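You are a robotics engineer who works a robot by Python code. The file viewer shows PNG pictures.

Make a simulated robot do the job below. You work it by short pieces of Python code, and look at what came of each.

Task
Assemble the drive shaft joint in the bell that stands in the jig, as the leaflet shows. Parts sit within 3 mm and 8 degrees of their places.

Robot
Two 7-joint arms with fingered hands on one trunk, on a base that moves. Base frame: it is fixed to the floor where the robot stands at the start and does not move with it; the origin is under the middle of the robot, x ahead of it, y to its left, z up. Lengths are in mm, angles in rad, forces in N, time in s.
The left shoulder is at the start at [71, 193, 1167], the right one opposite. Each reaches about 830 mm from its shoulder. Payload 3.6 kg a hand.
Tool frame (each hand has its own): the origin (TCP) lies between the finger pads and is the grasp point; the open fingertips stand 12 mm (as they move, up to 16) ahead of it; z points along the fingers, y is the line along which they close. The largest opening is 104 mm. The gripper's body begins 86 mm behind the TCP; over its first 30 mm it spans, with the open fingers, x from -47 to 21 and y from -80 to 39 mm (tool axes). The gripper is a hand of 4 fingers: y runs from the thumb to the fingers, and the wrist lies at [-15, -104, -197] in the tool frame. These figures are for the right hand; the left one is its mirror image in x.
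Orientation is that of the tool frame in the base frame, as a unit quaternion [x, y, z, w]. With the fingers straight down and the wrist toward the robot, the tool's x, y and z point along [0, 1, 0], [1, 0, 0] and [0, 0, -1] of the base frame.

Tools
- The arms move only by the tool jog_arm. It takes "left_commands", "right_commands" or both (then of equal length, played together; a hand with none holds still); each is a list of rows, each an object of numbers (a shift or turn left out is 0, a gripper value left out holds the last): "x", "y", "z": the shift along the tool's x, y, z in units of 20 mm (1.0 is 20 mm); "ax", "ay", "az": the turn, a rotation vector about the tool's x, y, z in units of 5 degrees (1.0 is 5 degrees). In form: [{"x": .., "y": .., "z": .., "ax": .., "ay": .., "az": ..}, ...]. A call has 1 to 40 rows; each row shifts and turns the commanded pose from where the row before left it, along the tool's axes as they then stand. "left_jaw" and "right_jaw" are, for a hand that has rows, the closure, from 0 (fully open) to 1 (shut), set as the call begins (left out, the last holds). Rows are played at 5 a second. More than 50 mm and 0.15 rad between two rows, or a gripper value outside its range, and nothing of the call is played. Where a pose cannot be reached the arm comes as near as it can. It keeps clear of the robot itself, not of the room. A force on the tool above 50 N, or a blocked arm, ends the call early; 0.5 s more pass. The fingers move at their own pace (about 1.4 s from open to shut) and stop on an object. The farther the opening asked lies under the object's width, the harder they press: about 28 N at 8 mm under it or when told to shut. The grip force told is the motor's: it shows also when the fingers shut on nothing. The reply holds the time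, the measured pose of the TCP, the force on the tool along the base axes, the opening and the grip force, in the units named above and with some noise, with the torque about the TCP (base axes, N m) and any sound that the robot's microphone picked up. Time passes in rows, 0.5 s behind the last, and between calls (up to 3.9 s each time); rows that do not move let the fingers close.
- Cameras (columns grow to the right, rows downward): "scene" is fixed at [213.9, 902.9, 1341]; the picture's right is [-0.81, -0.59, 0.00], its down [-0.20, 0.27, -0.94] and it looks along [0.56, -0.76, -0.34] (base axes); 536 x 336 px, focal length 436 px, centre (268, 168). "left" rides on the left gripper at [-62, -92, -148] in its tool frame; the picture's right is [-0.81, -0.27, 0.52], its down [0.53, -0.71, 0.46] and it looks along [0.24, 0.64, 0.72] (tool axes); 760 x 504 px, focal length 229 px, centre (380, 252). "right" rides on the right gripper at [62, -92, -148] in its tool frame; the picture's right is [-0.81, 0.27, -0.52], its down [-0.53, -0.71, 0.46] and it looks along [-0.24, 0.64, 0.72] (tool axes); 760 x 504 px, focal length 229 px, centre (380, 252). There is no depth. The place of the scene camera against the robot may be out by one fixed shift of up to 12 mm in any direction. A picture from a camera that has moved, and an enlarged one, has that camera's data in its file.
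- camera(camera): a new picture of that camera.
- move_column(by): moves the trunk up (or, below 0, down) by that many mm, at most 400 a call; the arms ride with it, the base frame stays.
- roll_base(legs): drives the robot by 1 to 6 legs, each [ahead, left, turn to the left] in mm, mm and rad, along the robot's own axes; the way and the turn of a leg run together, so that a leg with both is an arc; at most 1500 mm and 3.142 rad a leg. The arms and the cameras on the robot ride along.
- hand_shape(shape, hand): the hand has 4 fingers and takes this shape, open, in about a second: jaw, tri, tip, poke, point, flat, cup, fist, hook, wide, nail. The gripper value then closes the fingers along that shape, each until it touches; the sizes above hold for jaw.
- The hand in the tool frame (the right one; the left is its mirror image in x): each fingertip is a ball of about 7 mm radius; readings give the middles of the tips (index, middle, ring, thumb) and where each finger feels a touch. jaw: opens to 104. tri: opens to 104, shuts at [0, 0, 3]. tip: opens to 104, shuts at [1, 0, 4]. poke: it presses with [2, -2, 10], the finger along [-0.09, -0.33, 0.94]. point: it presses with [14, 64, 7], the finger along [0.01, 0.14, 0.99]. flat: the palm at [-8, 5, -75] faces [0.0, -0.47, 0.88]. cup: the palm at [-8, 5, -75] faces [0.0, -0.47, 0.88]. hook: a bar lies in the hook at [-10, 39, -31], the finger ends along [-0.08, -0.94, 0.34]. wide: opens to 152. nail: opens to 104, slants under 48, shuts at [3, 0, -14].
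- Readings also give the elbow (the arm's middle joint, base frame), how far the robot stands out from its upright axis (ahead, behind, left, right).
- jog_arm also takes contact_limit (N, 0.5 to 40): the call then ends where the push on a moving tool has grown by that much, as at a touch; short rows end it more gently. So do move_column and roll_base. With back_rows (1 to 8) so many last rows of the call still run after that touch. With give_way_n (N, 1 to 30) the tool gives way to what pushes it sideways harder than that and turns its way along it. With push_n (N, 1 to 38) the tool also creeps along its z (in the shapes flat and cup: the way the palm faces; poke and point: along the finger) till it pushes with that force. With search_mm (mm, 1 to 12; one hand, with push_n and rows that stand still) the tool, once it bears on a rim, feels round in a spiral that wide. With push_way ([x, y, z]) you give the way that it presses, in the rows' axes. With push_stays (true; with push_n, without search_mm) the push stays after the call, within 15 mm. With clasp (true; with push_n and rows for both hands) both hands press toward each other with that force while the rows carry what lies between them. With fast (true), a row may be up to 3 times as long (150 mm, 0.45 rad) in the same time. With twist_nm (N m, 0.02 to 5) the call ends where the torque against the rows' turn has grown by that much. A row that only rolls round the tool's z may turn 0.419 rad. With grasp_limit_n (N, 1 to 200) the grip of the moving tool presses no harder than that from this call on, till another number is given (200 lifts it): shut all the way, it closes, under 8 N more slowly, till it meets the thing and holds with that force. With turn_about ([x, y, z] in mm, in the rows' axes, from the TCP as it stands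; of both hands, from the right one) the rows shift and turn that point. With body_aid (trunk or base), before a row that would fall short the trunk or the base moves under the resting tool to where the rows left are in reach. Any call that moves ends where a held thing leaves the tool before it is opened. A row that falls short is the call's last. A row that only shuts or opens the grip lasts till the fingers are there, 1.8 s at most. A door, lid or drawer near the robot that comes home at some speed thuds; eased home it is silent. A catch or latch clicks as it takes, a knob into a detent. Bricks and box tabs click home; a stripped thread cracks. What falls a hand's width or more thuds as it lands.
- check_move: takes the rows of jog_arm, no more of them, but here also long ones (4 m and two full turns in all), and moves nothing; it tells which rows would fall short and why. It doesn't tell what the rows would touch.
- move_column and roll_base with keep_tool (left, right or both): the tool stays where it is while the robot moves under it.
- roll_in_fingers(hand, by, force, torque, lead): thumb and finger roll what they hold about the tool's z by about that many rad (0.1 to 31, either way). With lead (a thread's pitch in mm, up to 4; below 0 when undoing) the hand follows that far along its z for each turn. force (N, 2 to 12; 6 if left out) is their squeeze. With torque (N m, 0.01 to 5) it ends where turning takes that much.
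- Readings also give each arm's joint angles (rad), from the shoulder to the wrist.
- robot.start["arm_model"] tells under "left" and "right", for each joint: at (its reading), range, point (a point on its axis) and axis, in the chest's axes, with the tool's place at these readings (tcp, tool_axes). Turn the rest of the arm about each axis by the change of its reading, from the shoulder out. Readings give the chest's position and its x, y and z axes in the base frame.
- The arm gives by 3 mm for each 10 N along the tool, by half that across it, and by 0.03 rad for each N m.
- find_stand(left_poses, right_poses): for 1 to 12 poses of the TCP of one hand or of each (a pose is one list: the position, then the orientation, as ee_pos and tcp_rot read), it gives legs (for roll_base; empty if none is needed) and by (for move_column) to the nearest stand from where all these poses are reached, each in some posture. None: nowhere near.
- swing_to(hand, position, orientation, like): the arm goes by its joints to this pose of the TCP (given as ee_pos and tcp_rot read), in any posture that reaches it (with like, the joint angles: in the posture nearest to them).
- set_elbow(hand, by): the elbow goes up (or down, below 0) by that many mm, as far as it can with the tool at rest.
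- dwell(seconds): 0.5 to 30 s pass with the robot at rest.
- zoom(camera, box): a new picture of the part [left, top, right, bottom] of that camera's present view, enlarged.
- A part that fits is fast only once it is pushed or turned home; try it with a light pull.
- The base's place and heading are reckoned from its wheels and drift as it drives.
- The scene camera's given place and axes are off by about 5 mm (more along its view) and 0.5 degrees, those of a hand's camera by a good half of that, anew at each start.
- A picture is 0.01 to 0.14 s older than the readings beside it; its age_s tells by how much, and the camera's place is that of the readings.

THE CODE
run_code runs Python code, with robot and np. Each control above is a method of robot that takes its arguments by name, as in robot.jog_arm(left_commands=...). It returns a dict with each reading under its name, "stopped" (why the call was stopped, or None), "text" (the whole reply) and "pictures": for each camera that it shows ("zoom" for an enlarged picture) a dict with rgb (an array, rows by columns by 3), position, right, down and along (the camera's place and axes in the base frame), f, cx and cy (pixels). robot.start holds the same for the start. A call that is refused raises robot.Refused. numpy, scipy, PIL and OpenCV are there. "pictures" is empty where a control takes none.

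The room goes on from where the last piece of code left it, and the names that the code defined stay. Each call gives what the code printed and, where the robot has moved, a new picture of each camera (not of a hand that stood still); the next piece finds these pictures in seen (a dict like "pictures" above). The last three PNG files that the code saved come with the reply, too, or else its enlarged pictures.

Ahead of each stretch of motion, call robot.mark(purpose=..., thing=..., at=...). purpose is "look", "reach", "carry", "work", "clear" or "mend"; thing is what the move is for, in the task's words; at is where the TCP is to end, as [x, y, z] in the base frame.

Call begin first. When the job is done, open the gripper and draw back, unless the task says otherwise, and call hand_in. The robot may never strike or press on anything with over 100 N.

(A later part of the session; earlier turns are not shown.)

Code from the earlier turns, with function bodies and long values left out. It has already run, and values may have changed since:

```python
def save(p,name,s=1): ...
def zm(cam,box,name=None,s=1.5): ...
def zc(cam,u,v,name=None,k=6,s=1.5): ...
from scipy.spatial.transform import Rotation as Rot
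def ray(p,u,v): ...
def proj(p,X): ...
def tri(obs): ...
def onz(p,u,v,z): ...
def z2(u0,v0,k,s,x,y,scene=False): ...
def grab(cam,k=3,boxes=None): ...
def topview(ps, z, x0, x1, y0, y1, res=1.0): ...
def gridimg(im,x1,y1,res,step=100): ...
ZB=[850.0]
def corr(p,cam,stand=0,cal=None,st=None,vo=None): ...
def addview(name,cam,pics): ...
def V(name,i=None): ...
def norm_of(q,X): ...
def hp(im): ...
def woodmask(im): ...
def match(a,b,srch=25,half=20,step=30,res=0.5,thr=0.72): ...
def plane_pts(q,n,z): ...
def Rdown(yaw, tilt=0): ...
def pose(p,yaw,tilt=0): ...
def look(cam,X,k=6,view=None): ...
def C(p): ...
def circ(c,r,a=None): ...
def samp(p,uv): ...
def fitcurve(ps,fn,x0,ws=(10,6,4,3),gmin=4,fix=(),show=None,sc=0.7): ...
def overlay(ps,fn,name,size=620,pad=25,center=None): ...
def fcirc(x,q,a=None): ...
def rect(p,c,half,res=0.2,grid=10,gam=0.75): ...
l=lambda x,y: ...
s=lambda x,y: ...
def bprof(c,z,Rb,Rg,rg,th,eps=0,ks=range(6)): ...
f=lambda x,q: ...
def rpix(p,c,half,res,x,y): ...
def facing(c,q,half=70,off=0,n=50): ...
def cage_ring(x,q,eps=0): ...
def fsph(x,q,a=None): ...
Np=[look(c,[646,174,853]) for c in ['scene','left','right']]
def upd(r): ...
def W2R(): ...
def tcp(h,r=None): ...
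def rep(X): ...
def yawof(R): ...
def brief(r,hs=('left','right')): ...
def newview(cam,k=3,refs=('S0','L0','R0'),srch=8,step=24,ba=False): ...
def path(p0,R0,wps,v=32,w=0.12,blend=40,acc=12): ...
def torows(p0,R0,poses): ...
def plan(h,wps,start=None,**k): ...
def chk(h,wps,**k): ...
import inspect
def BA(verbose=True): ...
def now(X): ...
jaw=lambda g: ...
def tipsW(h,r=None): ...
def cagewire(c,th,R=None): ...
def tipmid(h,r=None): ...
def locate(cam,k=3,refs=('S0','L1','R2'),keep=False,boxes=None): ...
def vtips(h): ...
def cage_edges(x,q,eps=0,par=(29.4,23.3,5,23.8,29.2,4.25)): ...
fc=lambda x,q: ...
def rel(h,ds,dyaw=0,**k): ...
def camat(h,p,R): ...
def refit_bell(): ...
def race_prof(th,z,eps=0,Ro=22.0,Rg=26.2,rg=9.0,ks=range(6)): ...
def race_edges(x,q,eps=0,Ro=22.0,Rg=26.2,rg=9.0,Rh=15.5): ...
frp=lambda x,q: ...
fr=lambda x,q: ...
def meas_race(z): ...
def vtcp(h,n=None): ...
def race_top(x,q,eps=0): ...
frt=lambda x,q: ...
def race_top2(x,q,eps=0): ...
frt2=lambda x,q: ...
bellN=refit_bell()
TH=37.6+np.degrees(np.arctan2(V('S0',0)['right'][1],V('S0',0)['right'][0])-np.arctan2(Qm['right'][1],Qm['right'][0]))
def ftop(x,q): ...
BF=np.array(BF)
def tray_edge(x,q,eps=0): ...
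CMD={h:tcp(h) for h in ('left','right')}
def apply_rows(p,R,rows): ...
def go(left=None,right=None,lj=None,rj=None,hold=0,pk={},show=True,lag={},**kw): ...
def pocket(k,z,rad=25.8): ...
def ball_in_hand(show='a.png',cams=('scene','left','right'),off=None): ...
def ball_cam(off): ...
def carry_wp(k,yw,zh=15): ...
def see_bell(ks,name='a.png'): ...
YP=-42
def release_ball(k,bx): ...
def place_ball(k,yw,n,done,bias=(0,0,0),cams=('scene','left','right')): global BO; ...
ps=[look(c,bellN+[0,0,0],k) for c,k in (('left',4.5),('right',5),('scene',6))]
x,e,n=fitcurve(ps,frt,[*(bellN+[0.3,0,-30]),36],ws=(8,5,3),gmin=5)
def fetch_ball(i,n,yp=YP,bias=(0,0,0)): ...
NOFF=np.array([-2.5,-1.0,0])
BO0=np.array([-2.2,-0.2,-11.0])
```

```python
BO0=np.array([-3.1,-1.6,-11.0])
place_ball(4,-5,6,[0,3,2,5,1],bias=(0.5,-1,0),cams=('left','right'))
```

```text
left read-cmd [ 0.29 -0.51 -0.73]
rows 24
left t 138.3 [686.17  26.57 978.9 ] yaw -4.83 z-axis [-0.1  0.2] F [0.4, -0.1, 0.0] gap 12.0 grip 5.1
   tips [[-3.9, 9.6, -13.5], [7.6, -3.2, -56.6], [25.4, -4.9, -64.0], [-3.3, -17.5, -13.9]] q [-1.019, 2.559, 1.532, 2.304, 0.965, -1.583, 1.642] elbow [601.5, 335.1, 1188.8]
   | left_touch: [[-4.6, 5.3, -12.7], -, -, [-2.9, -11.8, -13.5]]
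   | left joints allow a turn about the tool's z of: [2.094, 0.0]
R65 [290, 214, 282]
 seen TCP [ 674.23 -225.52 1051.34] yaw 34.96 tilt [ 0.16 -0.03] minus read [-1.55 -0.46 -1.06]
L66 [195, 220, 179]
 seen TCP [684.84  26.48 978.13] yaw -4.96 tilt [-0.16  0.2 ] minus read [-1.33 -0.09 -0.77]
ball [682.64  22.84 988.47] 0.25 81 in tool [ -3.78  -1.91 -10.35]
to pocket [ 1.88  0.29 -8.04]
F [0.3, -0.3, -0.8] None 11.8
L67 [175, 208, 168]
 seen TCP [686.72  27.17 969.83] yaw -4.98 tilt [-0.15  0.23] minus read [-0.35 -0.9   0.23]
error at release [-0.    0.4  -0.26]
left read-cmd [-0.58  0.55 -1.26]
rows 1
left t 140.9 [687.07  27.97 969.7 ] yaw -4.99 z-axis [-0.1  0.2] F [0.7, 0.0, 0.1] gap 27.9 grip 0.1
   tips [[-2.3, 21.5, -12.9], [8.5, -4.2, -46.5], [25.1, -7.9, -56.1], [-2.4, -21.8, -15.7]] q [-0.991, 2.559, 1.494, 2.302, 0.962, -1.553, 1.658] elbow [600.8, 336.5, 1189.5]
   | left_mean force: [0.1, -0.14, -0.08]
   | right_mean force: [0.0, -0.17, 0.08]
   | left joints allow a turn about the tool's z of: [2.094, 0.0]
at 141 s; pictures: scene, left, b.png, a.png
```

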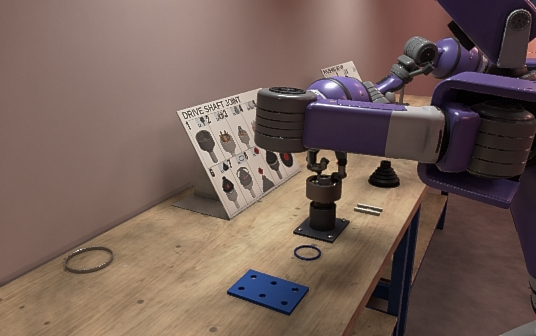

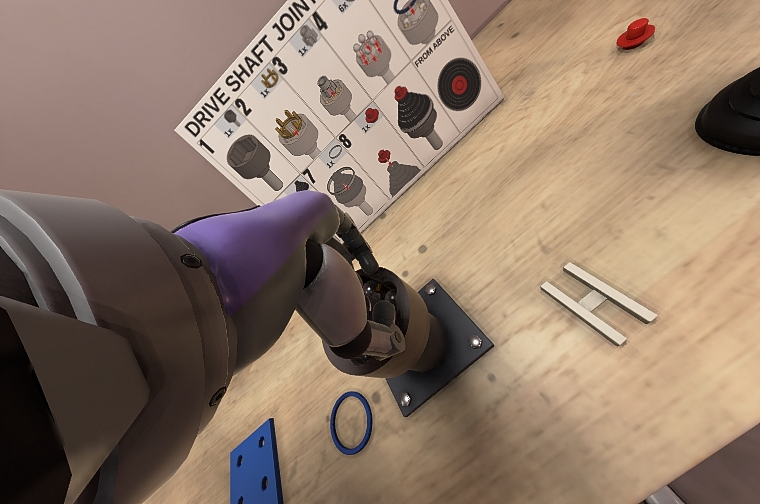

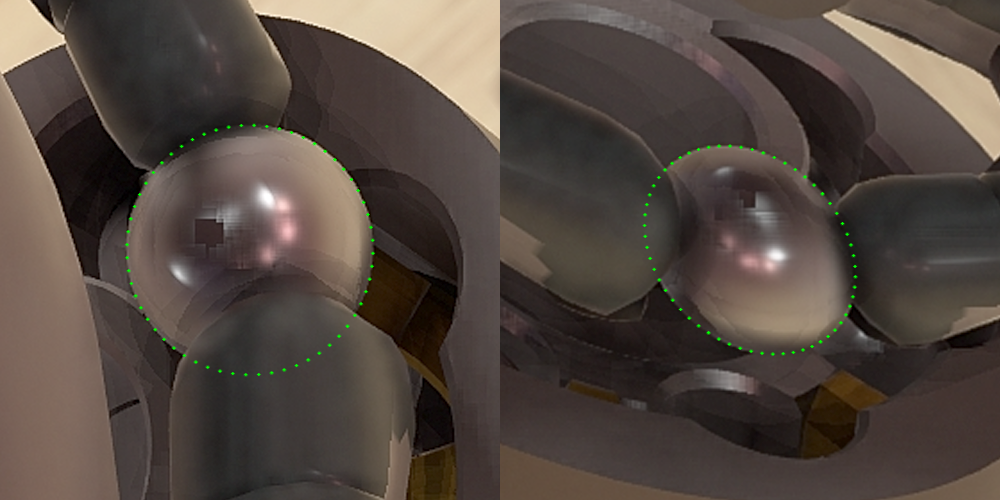

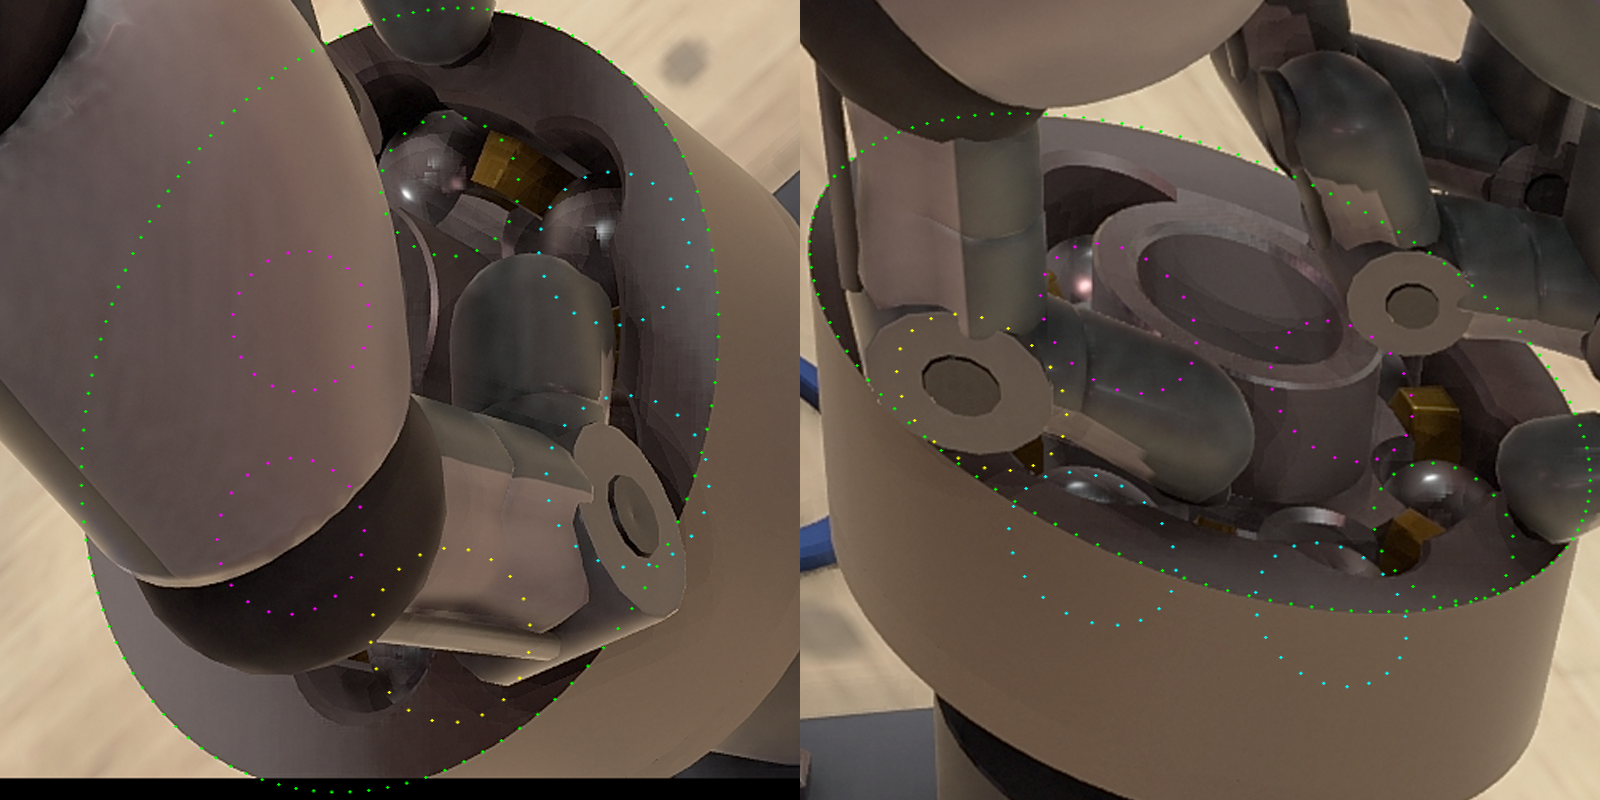

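```python
rg=now([645.64,172.56,850.3])
Nq=Np+[look('left',rg,5)]
def ring_e(x,q,eps=0,par=None):
    h,Ro,Ri=par if par is not None else x[5:8]
    c=np.array(x[:3]);R=Rot.from_rotvec(np.radians([x[3],x[4],0]));ql={'position':R.inv().apply(q['position']-c)};o=[0,0]
    P=[circ([0,0,0],Ro,facing(o,ql,80)+eps),circ([0,0,h],Ro,facing(o,ql,80,180)+eps),circ([0,0,0],Ri,facing(o,ql,65,180)+eps),circ([0,0,h],Ri,facing(o,ql,65)+eps)]
    return R.apply(np.concatenate(P))+c
xr,e,n=fitcurve(Nq,lambda x,q:(ring_e(x,q),ring_e(x,q,.01)),[*rg,0,0,4,29.7,25],ws=(4,3,2),gmin=10);print(xr,e,n)
RING=tuple(xr[5:8]);fring=lambda x,q:(ring_e(x,q,0,RING),ring_e(x,q,.01,RING))
R1=Rdown(-40);NW=np.array([-2.8,-1.2,0])
wall=xr[:3]-R1.apply([0,27.3,0]);T=wall-R1.apply(NW);T[2]=ZB[0]-5.3+7
p,R=CMD['left'];u=T[:2]-p[:2];u/=np.linalg.norm(u)
wp=[(p+[0,0,40],R),(np.r_[p[:2]+u*120,p[2]+36],Rdown(-30)),(T+[0,0,75],R1),(T,R1)];pk=dict(v=28,acc=8,blend=25)
pp=np.array([a for a,b in path(p,R,wp,**pk)]);print(np.c_[np.hypot(*(pp[:,:2]-bellN[:2]).T),pp[:,2]].round(0).tolist())
print(robot.check_move(left_commands=plan('left',wp,start=CMD['left'],**pk))['text'])
```

```text
[648.34 170.98 849.18  -0.01   0.14   3.77  29.87  24.95] 0.24 797
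[[22.0, 976.0], [22.0, 988.0], [17.0, 1003.0], [2.0, 1010.0], [27.0, 1009.0], [53.0, 1008.0], [79.0, 1007.0], [100.0, 998.0], [116.0, 979.0], [130.0, 957.0], [143.0, 935.0], [149.0, 911.0], [150.0, 886.0], [150.0, 867.0], [150.0, 855.0], [150.0, 850.0]]
every row is in reach
left fingertips at the last pose, as now bent (base frame): [[646.0, 172.0, 863.0], [635.0, 197.0, 897.0], [642.0, 212.0, 906.0], [614.0, 200.0, 865.0]]
at 141 s; pictures: scene, 962_zoom.png
```

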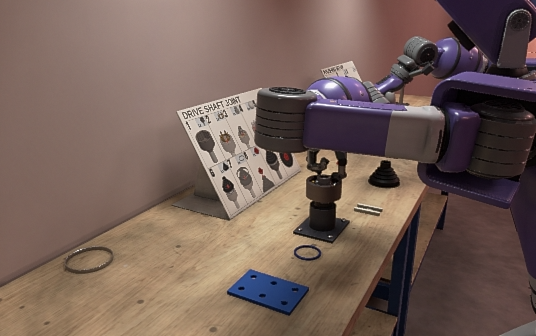

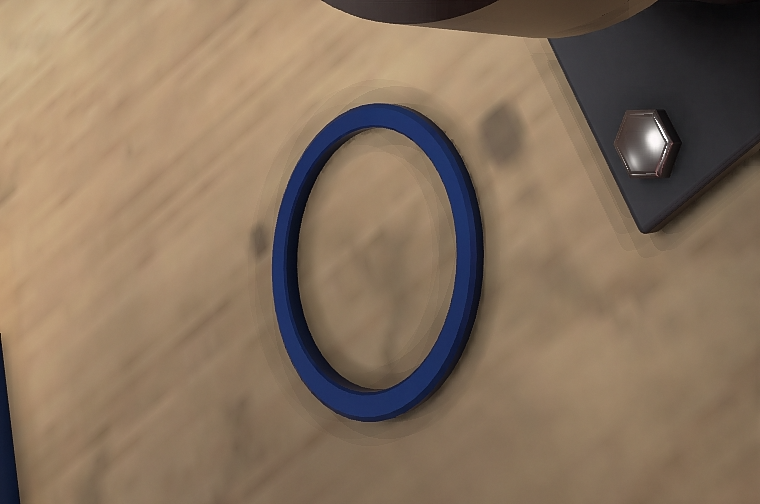

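```python
robot.mark(purpose='reach',thing='blue ring',at=rep(T-[0,0,7]))
r=go(left=wp,pk=pk,lj=jaw(16))
locate('left');pv,Rv=vtcp('left');d=wall-Rv.apply(NW)-pv;d[2]=0;print('correct',d,'z',pv[2])
locate('right')
ps=[look(c,wall+[0,0,5],k) for c,k in (('scene',6),('left',5),('right',6))]
overlay(ps,lambda q:[fring(xr[:5],q)[0]],'a.png',620,30)
see=look('right',bellN,5);overlay([see],lambda q:[circ(bellN,42)]+[fsph([*pocket(k,bellN[2]-30+5+8.65,26),8.65],q)[0][::3] for k in range(6)],'b.png',800,5)
```

```text
left read-cmd [ 0.1  -0.45  0.05]
rows 16
left t 144.6 [630.24 189.46 850.3 ] yaw -39.98 z-axis [0. 0.] F [0.4, -0.1, 0.6] gap 15.5 grip 0.0
   tips [[-3.2, 15.6, -14.5], [8.5, -4.2, -46.5], [25.7, -6.8, -55.8], [-2.9, -16.2, -14.8]] q [-0.864, 1.815, 0.817, 2.379, 0.756, -0.607, 0.707] elbow [425.0, 489.5, 1172.8]
   | left joints allow a turn about the tool's z of: [0.175, -0.524]
L68 [68, 72, 70]
 seen TCP [629.97 190.34 850.16] yaw -39.94 tilt [-0.02  0.01] minus read [-0.27  0.88 -0.14]
correct [ 0.17 -0.43  0.  ] z 850.1620369264624
R69 [430, 281, 438]
 seen TCP [ 674.22 -225.49 1051.91] yaw 34.94 tilt [ 0.23 -0.03] minus read [-1.46 -0.54 -1.09]
at 145 s; pictures: scene, left, a.png, b.png
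```

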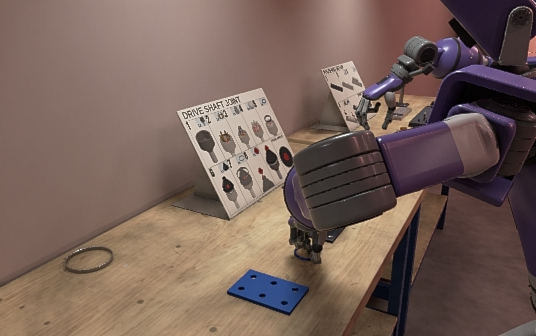

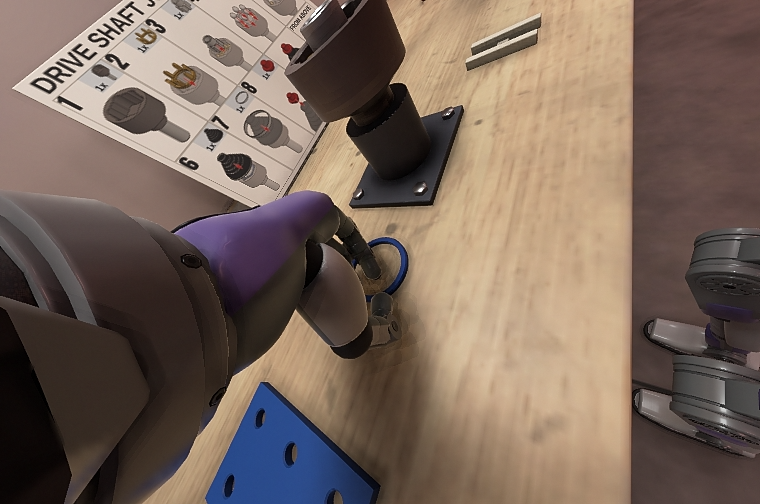

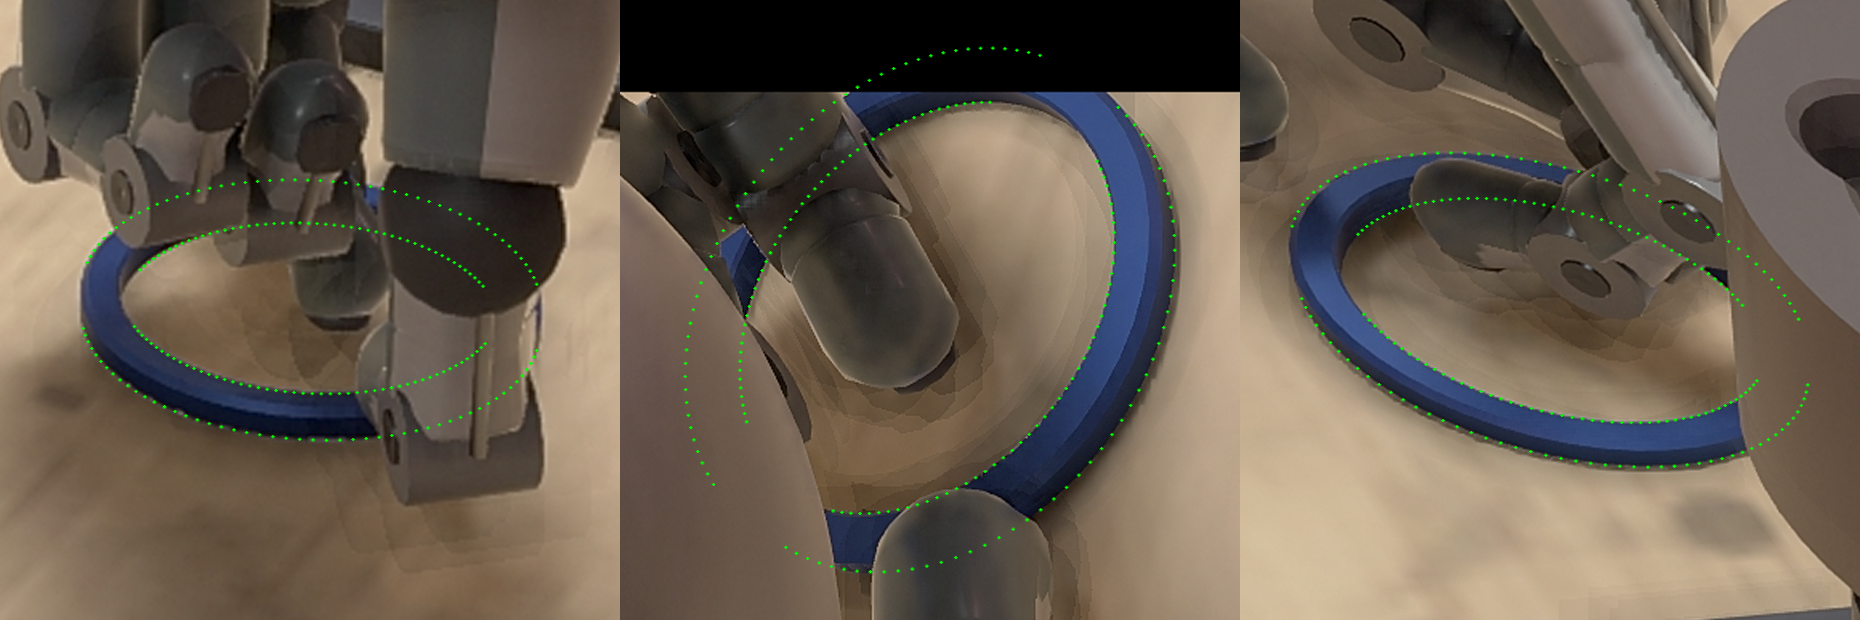

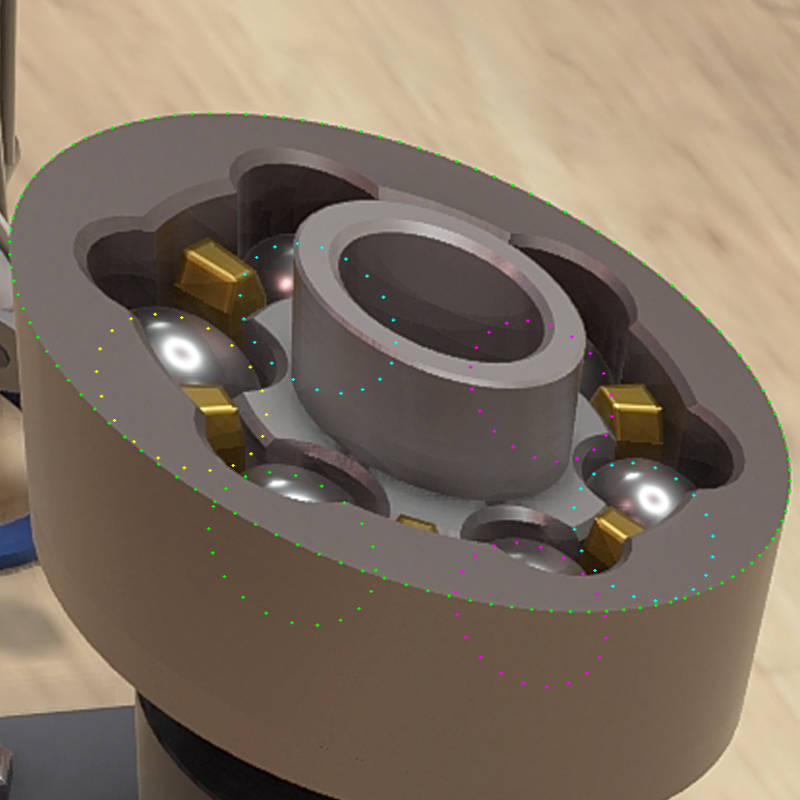

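```python
r=go(left=rel('left',[d+[0,0,-2],d+[0,0,841.5-pv[2]]],v=2.5,acc=2.5,blend=.5),contact_limit=2.5,show=False);print(r['stopped'],r['left_ft_force'],tcp('left')[0])
r=go(left=[{'x':0}]*7,lj=1,grasp_limit_n=6,push_n=3)
locate('left');pv,Rv=vtcp('left')
def meas_ring(x0,cams=(('scene',6),('left',4),('right',6)),name='a.png',ws=(14,10,6,4,3)):
    ps=[look(c,x0[:3],k) for c,k in cams]
    x,e,n=fitcurve(ps,fring,x0,ws=ws,gmin=10);print('ring',x,e,n)
    overlay(ps,lambda q:[fring(x,q)[0]],name,620,40);return x
x=meas_ring(xr[:5]);print('in tool',Rv.inv().apply(x[:3]-pv))
```

```text
stopped in row 5 (left hand): the force on the tool changed by as much as was asked; the commanded pose now lies on the row's line, as far along as the tool got [0.1, 0.4, 1.2] [628.74 189.25 842.3 ]
left read-cmd [-0.3  0.2 -0.4]
rows 7
left t 148.7 [628.44 189.45 841.9 ] yaw -39.98 z-axis [0. 0.] F [-0.1, 1.8, 2.8] gap 2.2 grip 6.1
   tips [[-3.5, 5.2, -14.6], [8.1, -2.2, -58.2], [25.8, -5.3, -65.0], [-2.4, -10.7, -15.9]] q [-0.892, 1.831, 0.817, 2.365, 0.716, -0.593, 0.738] elbow [426.9, 486.9, 1168.4]
   | left_mean force: [-0.37, 0.87, 2.65]
   | left_touch: [[-2.1, -0.4, -10.2], -, -, [-1.3, -4.7, -10.0]]
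   | right_mean force: [0.22, -0.12, -0.07]
   | left joints allow a turn about the tool's z of: [0.175, -2.094]
L70 [57, 63, 56]
 seen TCP [630.37 189.62 842.71] yaw -39.94 tilt [-0.03  0.03] minus read [1.93 0.17 0.81]
ring [648.58 170.45 849.31  -0.13   0.54] 0.46 326
in tool [-3.01 26.26 -6.62]
at 149 s; pictures: scene, left, a.png
```

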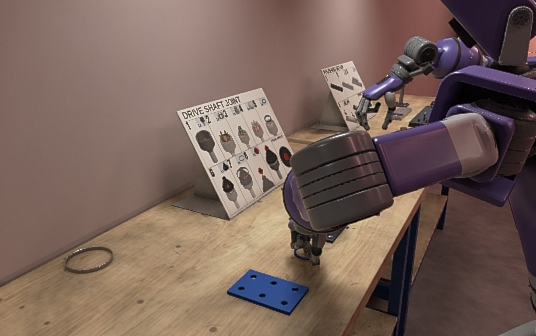

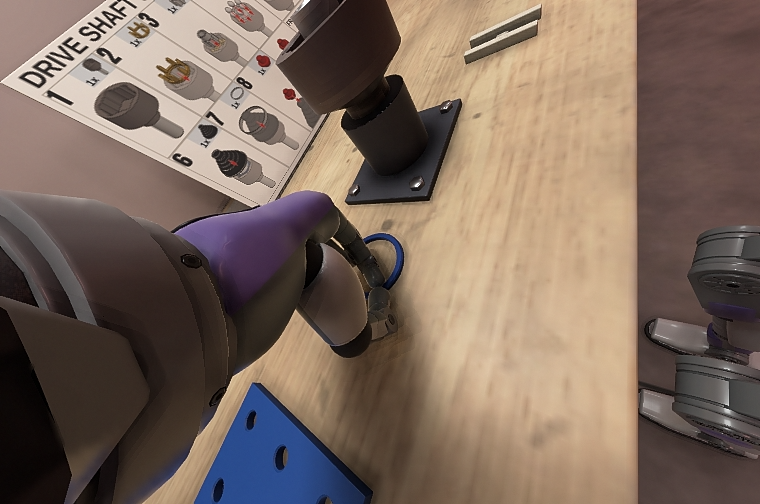

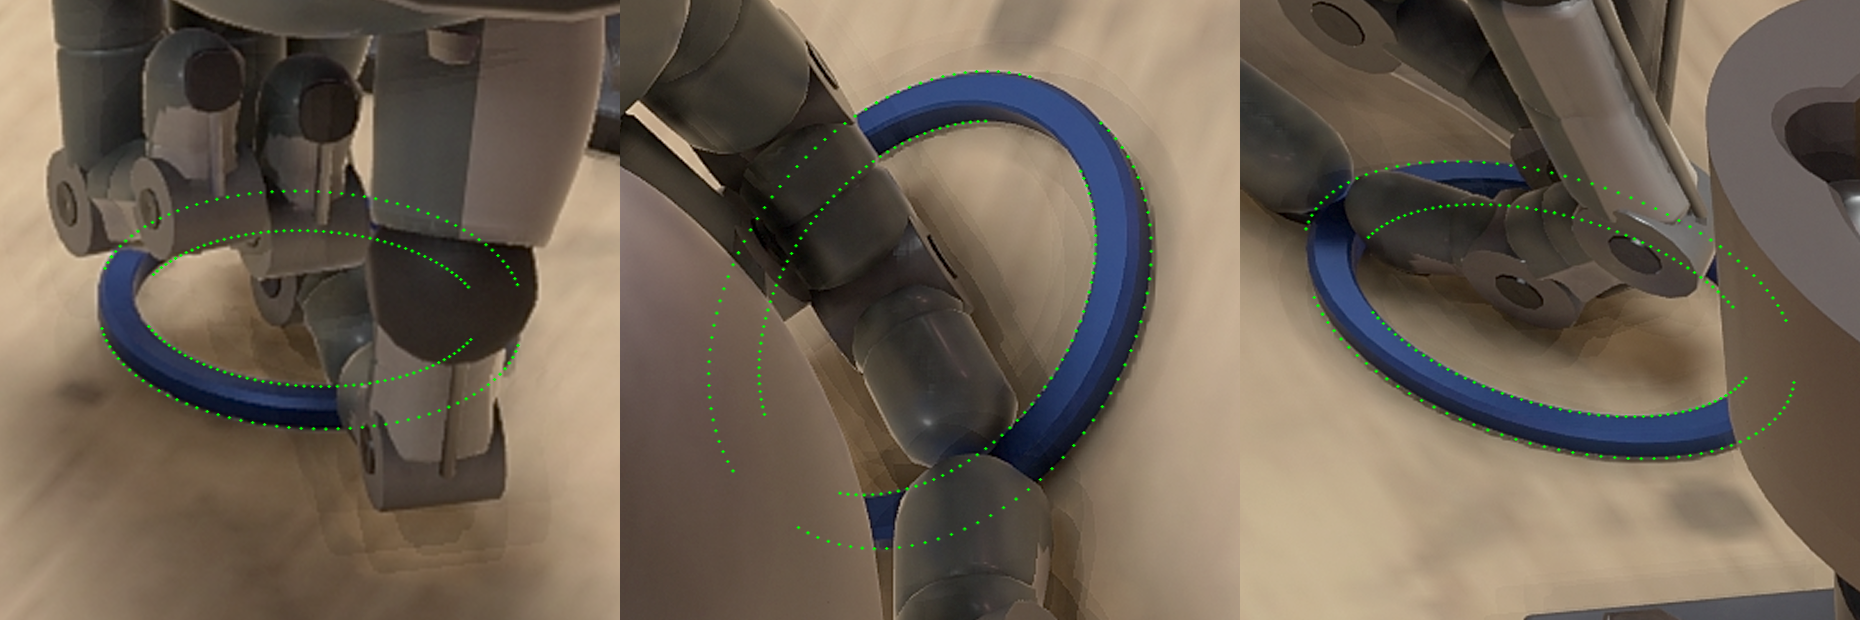

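```python
robot.mark(purpose='carry',thing='blue ring',at=rep(bellN+[-20,19,3]))
r=go(left=rel('left',[[0,0,25]],v=8,acc=3),hold=1)
locate('left');pv,Rv=vtcp('left')
x=meas_ring([*(pv+Rv.apply([-3,26.3,-6.6])),0,0],ws=(25,18,12,8,5,3));print('in tool',Rv.inv().apply(x[:3]-pv))
```

```text
left read-cmd [ 1.4 -1.2 -0.6]
rows 7
left t 150.3 [629.85 188.25 866.3 ] yaw -39.98 z-axis [0. 0.] F [-0.5, 0.2, -0.8] gap 1.1 grip 5.8
   tips [[-5.0, 4.8, -13.7], [7.9, -2.4, -59.4], [25.1, -4.6, -65.5], [-2.1, -10.6, -15.1]] q [-0.721, 1.808, 0.737, 2.409, 0.834, -0.627, 0.677] elbow [417.6, 489.3, 1178.8]
   | left_touch: [[-1.3, 0.1, -9.8], -, -, [0.4, -5.2, -8.6]]
   | left joints allow a turn about the tool's z of: [0.175, -0.349]
L71 [96, 77, 78]
 seen TCP [629.85 189.76 866.87] yaw -39.93 tilt [-0.07  0.05] minus read [0.   1.5  0.57]
ring [647.18 170.28 868.7    6.71   4.25] 0.44 360
in tool [-3.81 25.79 -1.87]
at 150 s; pictures: scene, left, a.png
```

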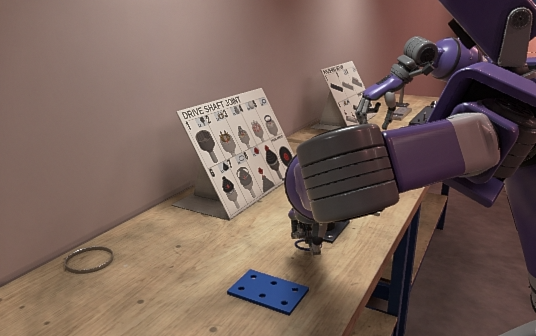

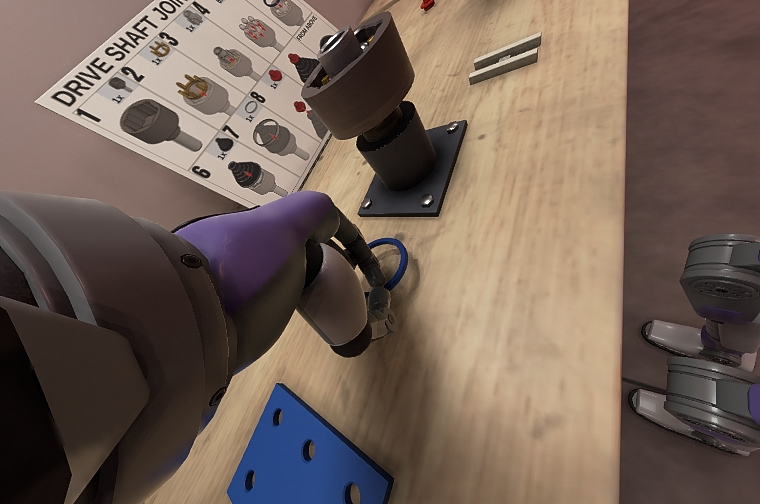

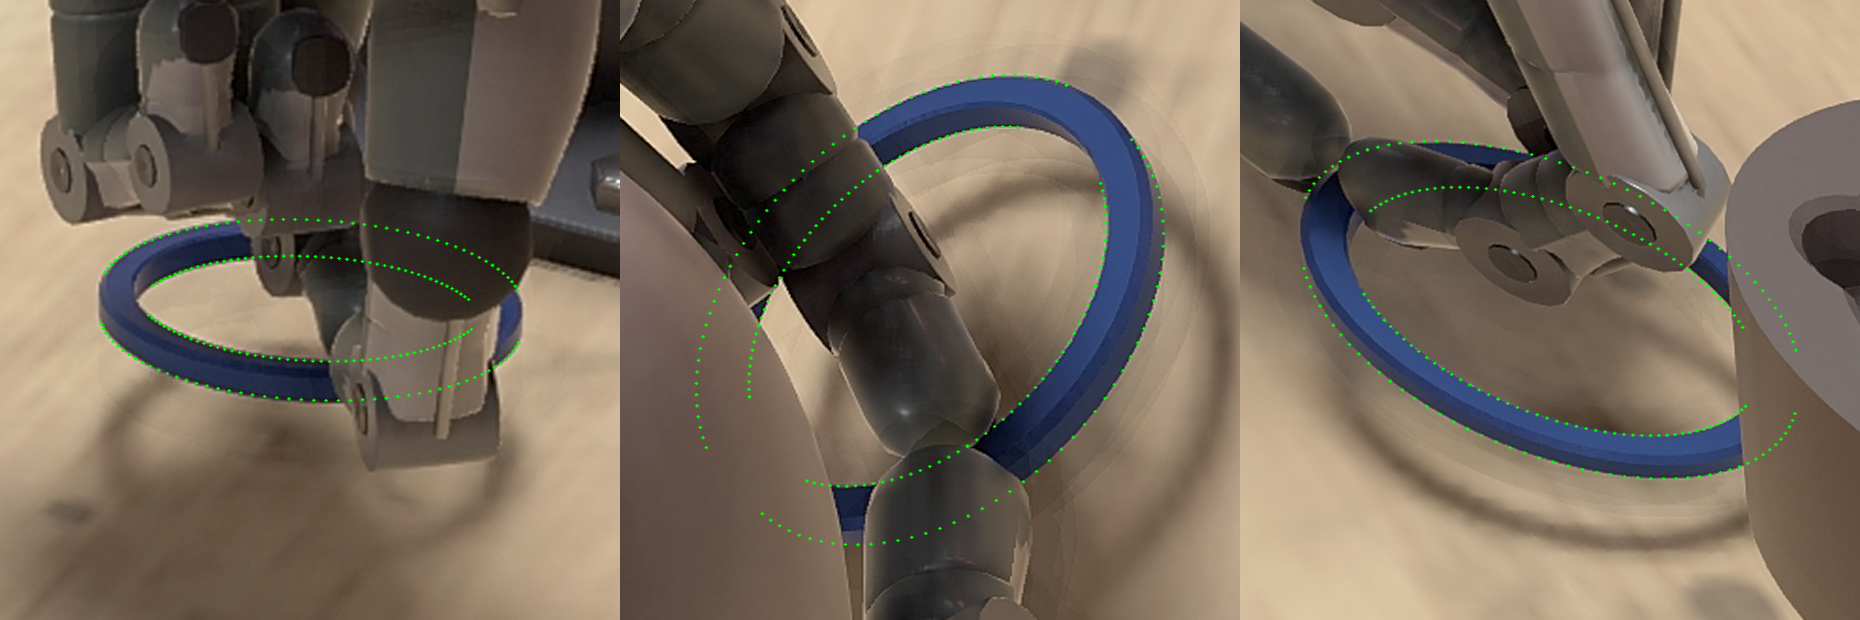

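```python
RO=Rv.inv().apply(x[:3]-pv)
p,R=CMD['left'];R1=Rdown(-40);T=bellN+[0,0,20]-R1.apply(RO)
wp=[(np.r_[p[:2],bellN[2]+40],R),(T+[0,0,22],R1),(T,R1)];pk=dict(v=20,acc=4,blend=30)
pp=np.array([a+b.apply(RO) for a,b in path(p,R,wp,**pk)]);print(np.c_[np.hypot(*(pp[:,:2]-bellN[:2]).T),pp[:,2]-bellN[2]].round(0).tolist())
t=robot.check_move(left_commands=plan('left',wp,start=CMD['left'],**pk))['text'];print(t[:100])
if t.startswith('every row'):
    r=go(left=wp,pk=pk,hold=1)
    locate('left');locate('right');pv,Rv=vtcp('left')
    x=meas_ring([*(pv+Rv.apply(RO)),*x[3:]],cams=(('scene',6),('left',4),('right',5)),ws=(18,12,8,5,3));print('in tool',Rv.inv().apply(x[:3]-pv),'from bell',x[:3]-bellN)
```

```text
[[126.0, -102.0], [126.0, -96.0], [126.0, -85.0], [126.0, -71.0], [126.0, -53.0], [126.0, -34.0], [126.0, -14.0], [126.0, 5.0], [125.0, 23.0], [118.0, 35.0], [104.0, 41.0], [86.0, 42.0], [67.0, 42.0], [47.0, 42.0], [28.0, 42.0], [14.0, 39.0], [3.0, 35.0], [0.0, 28.0], [0.0, 22.0], [0.0, 20.0]]
every row is in reach
left fingertips at the last pose, as now bent (base frame): [[668.0, 59.0, 100
left read-cmd [ 1.56 -1.09  0.23]
rows 21
left t 154.8 [665.49  67.13 992.  ] yaw -39.98 z-axis [-0.   0.1] F [0.3, 0.3, -0.3] gap 0.0 grip 5.8
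   tips [[-3.9, 5.5, -14.2], [7.9, -2.4, -59.4], [25.4, -4.1, -65.5], [-1.9, -9.7, -14.3]] q [-0.506, 2.292, 1.0, 2.377, 1.185, -0.791, 1.007] elbow [517.0, 410.5, 1281.1]
   | left_touch: [[-1.1, -0.6, -8.3], -, -, [1.1, -4.6, -7.2]]
   | left joints allow a turn about the tool's z of: [1.92, -0.873]
L72 [302, 257, 270]
 seen TCP [665.95  68.84 990.95] yaw -39.94 tilt [-0.1   0.06] minus read [ 0.46  1.71 -1.05]
R73 [321, 260, 330]
 seen TCP [ 674.28 -225.51 1051.59] yaw 34.95 tilt [ 0.2  -0.03] minus read [-1.5  -0.45 -1.11]
ring [682.26  48.92 988.89  13.3    7.39] 0.41 406
in tool [-4.8  25.3   2.02] from bell [ 1.03  0.2  15.26]
at 155 s; pictures: scene, left, a.png
```

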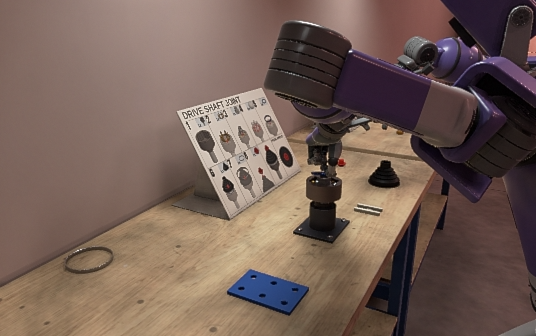

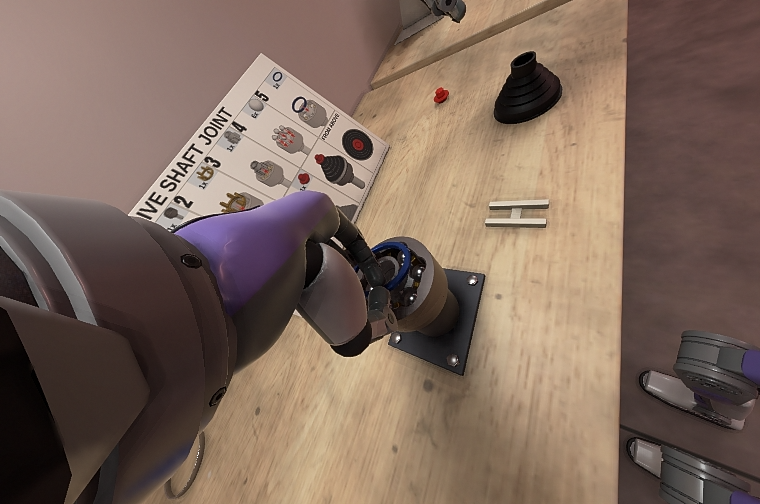

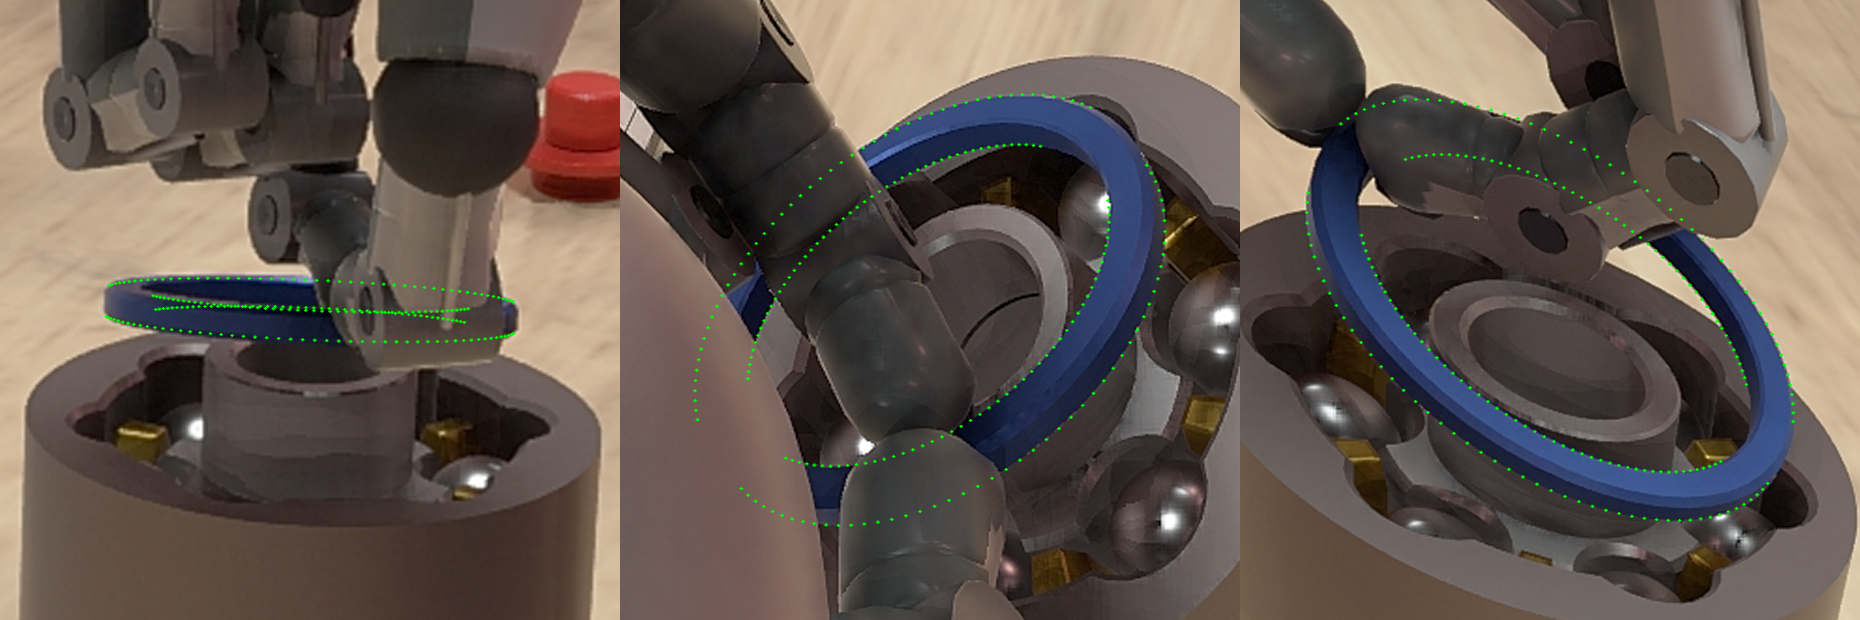

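```python
r=go(left=rel('left',[[-0.7,-0.6,-3],[-0.7,-0.6,-13.5]],v=4,acc=4,blend=1),contact_limit=2.5)
locate('left');pv,Rv=vtcp('left')
x=meas_ring([*(x[:3]+[-.7,-.6,-13.3]),*x[3:]],cams=(('scene',6),('left',4),('right',5)),ws=(14,10,8,5,3));print('in tool',Rv.inv().apply(x[:3]-pv),'from bell',x[:3]-bellN)
```

```text
left read-cmd [0.46 0.9  0.58]
rows 5
left t 156.1 [664.09  68.22 978.9 ] yaw -39.98 z-axis [-0.   0.1] F [-0.6, 1.4, -0.6] gap 0.0 grip 5.7
   tips [[-5.0, 4.8, -14.4], [7.9, -2.4, -59.4], [25.0, -4.2, -65.0], [-3.2, -10.0, -14.5]] q [-0.541, 2.297, 0.988, 2.382, 1.119, -0.787, 1.047] elbow [525.9, 410.9, 1274.2]
   | left_touch: [[-0.6, 0.7, -7.5], -, -, [0.5, -5.2, -7.1]]
   | left joints allow a turn about the tool's z of: [0.349, -0.873]
L74 [294, 260, 267]
 seen TCP [664.78  68.2  978.19] yaw -39.90 tilt [-0.13  0.06] minus read [ 0.69 -0.02 -0.71]
ring [681.    48.1  976.37  12.52   7.  ] 0.53 354
in tool [-5.02 25.34  1.77] from bell [-0.23 -0.62  2.74]
at 156 s; pictures: scene, left, a.png
```

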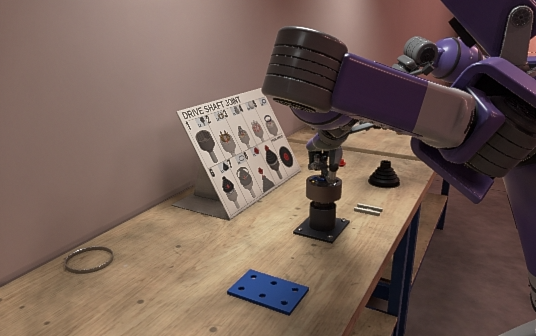

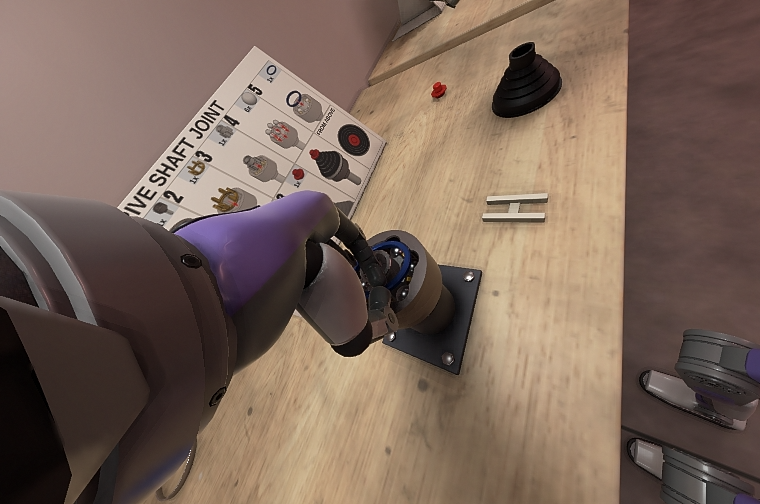

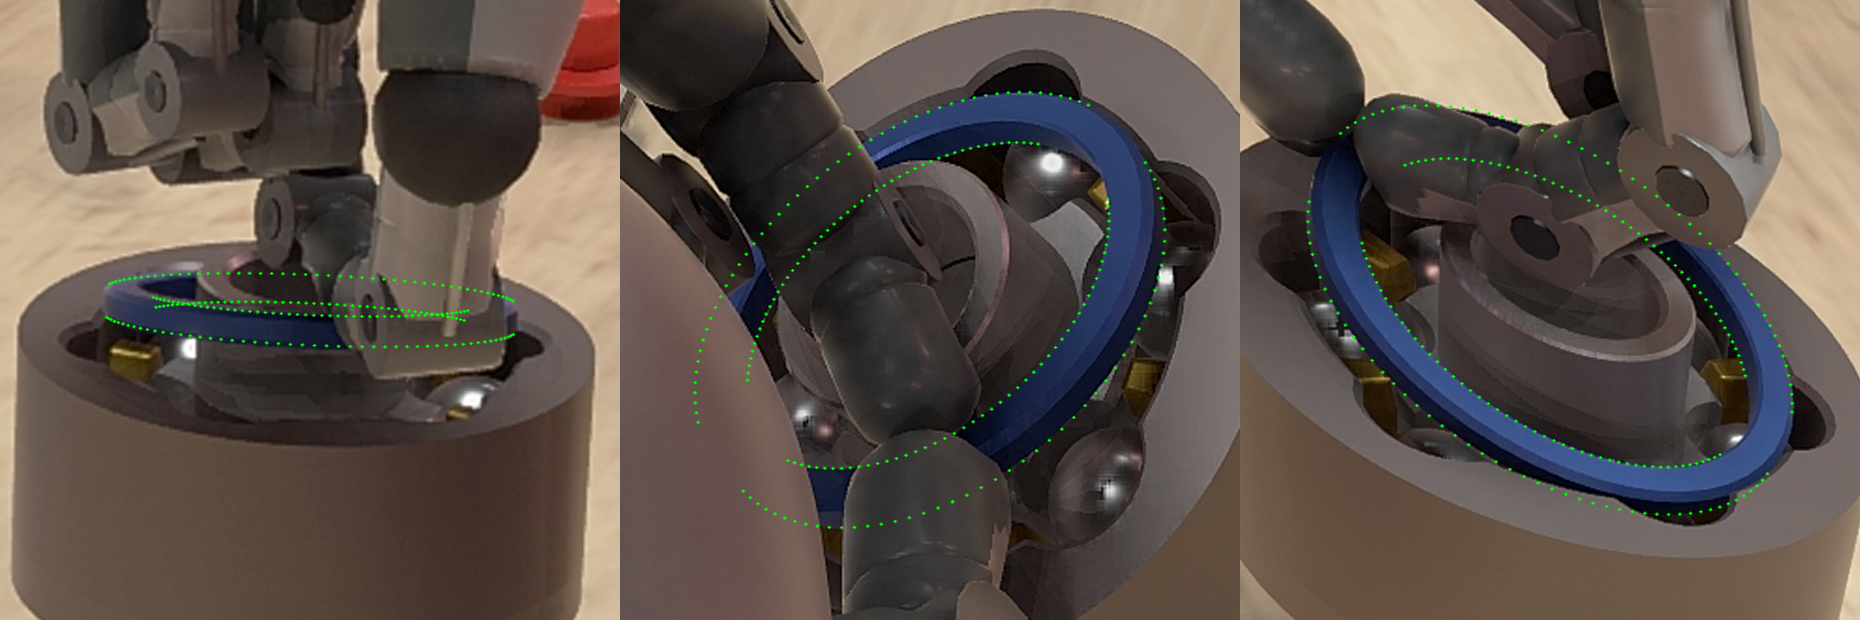

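```python
robot.mark(purpose='clear',thing='blue ring',at=rep(tcp('left')[0]))
r=go(left=[{'x':0}],lj=jaw(12))
locate('left')
ps=[look(c,bellN,k) for c,k in (('scene',6),('left',4),('right',5))]
overlay(ps,lambda q:[circ(bellN,42),circ(bellN-[0,0,1],25.6),circ(bellN-[0,0,1],29.2)],'a.png',620,10)
```

```text
left read-cmd [0.44 0.38 0.93]
rows 1
left t 157.4 [664.19  67.92 979.4 ] yaw -39.98 z-axis [0. 0.] F [-0.2, -0.4, 0.1] gap 12.6 grip 0.1
   tips [[-3.5, 13.6, -13.0], [9.2, -4.4, -47.3], [24.7, -6.2, -56.6], [-3.0, -14.4, -15.1]] q [-0.539, 2.297, 0.988, 2.382, 1.119, -0.787, 1.047] elbow [525.9, 410.9, 1274.2]
   | left_mean force: [-0.07, 0.4, 0.03]
   | right_mean force: [-0.16, 0.06, -0.17]
   | left joints allow a turn about the tool's z of: [0.349, -0.873]
L75 [289, 260, 262]
 seen TCP [664.88  67.9  978.64] yaw -39.94 tilt [-0.05  0.04] minus read [ 0.69 -0.02 -0.76]
at 157 s; pictures: scene, left, a.png
```

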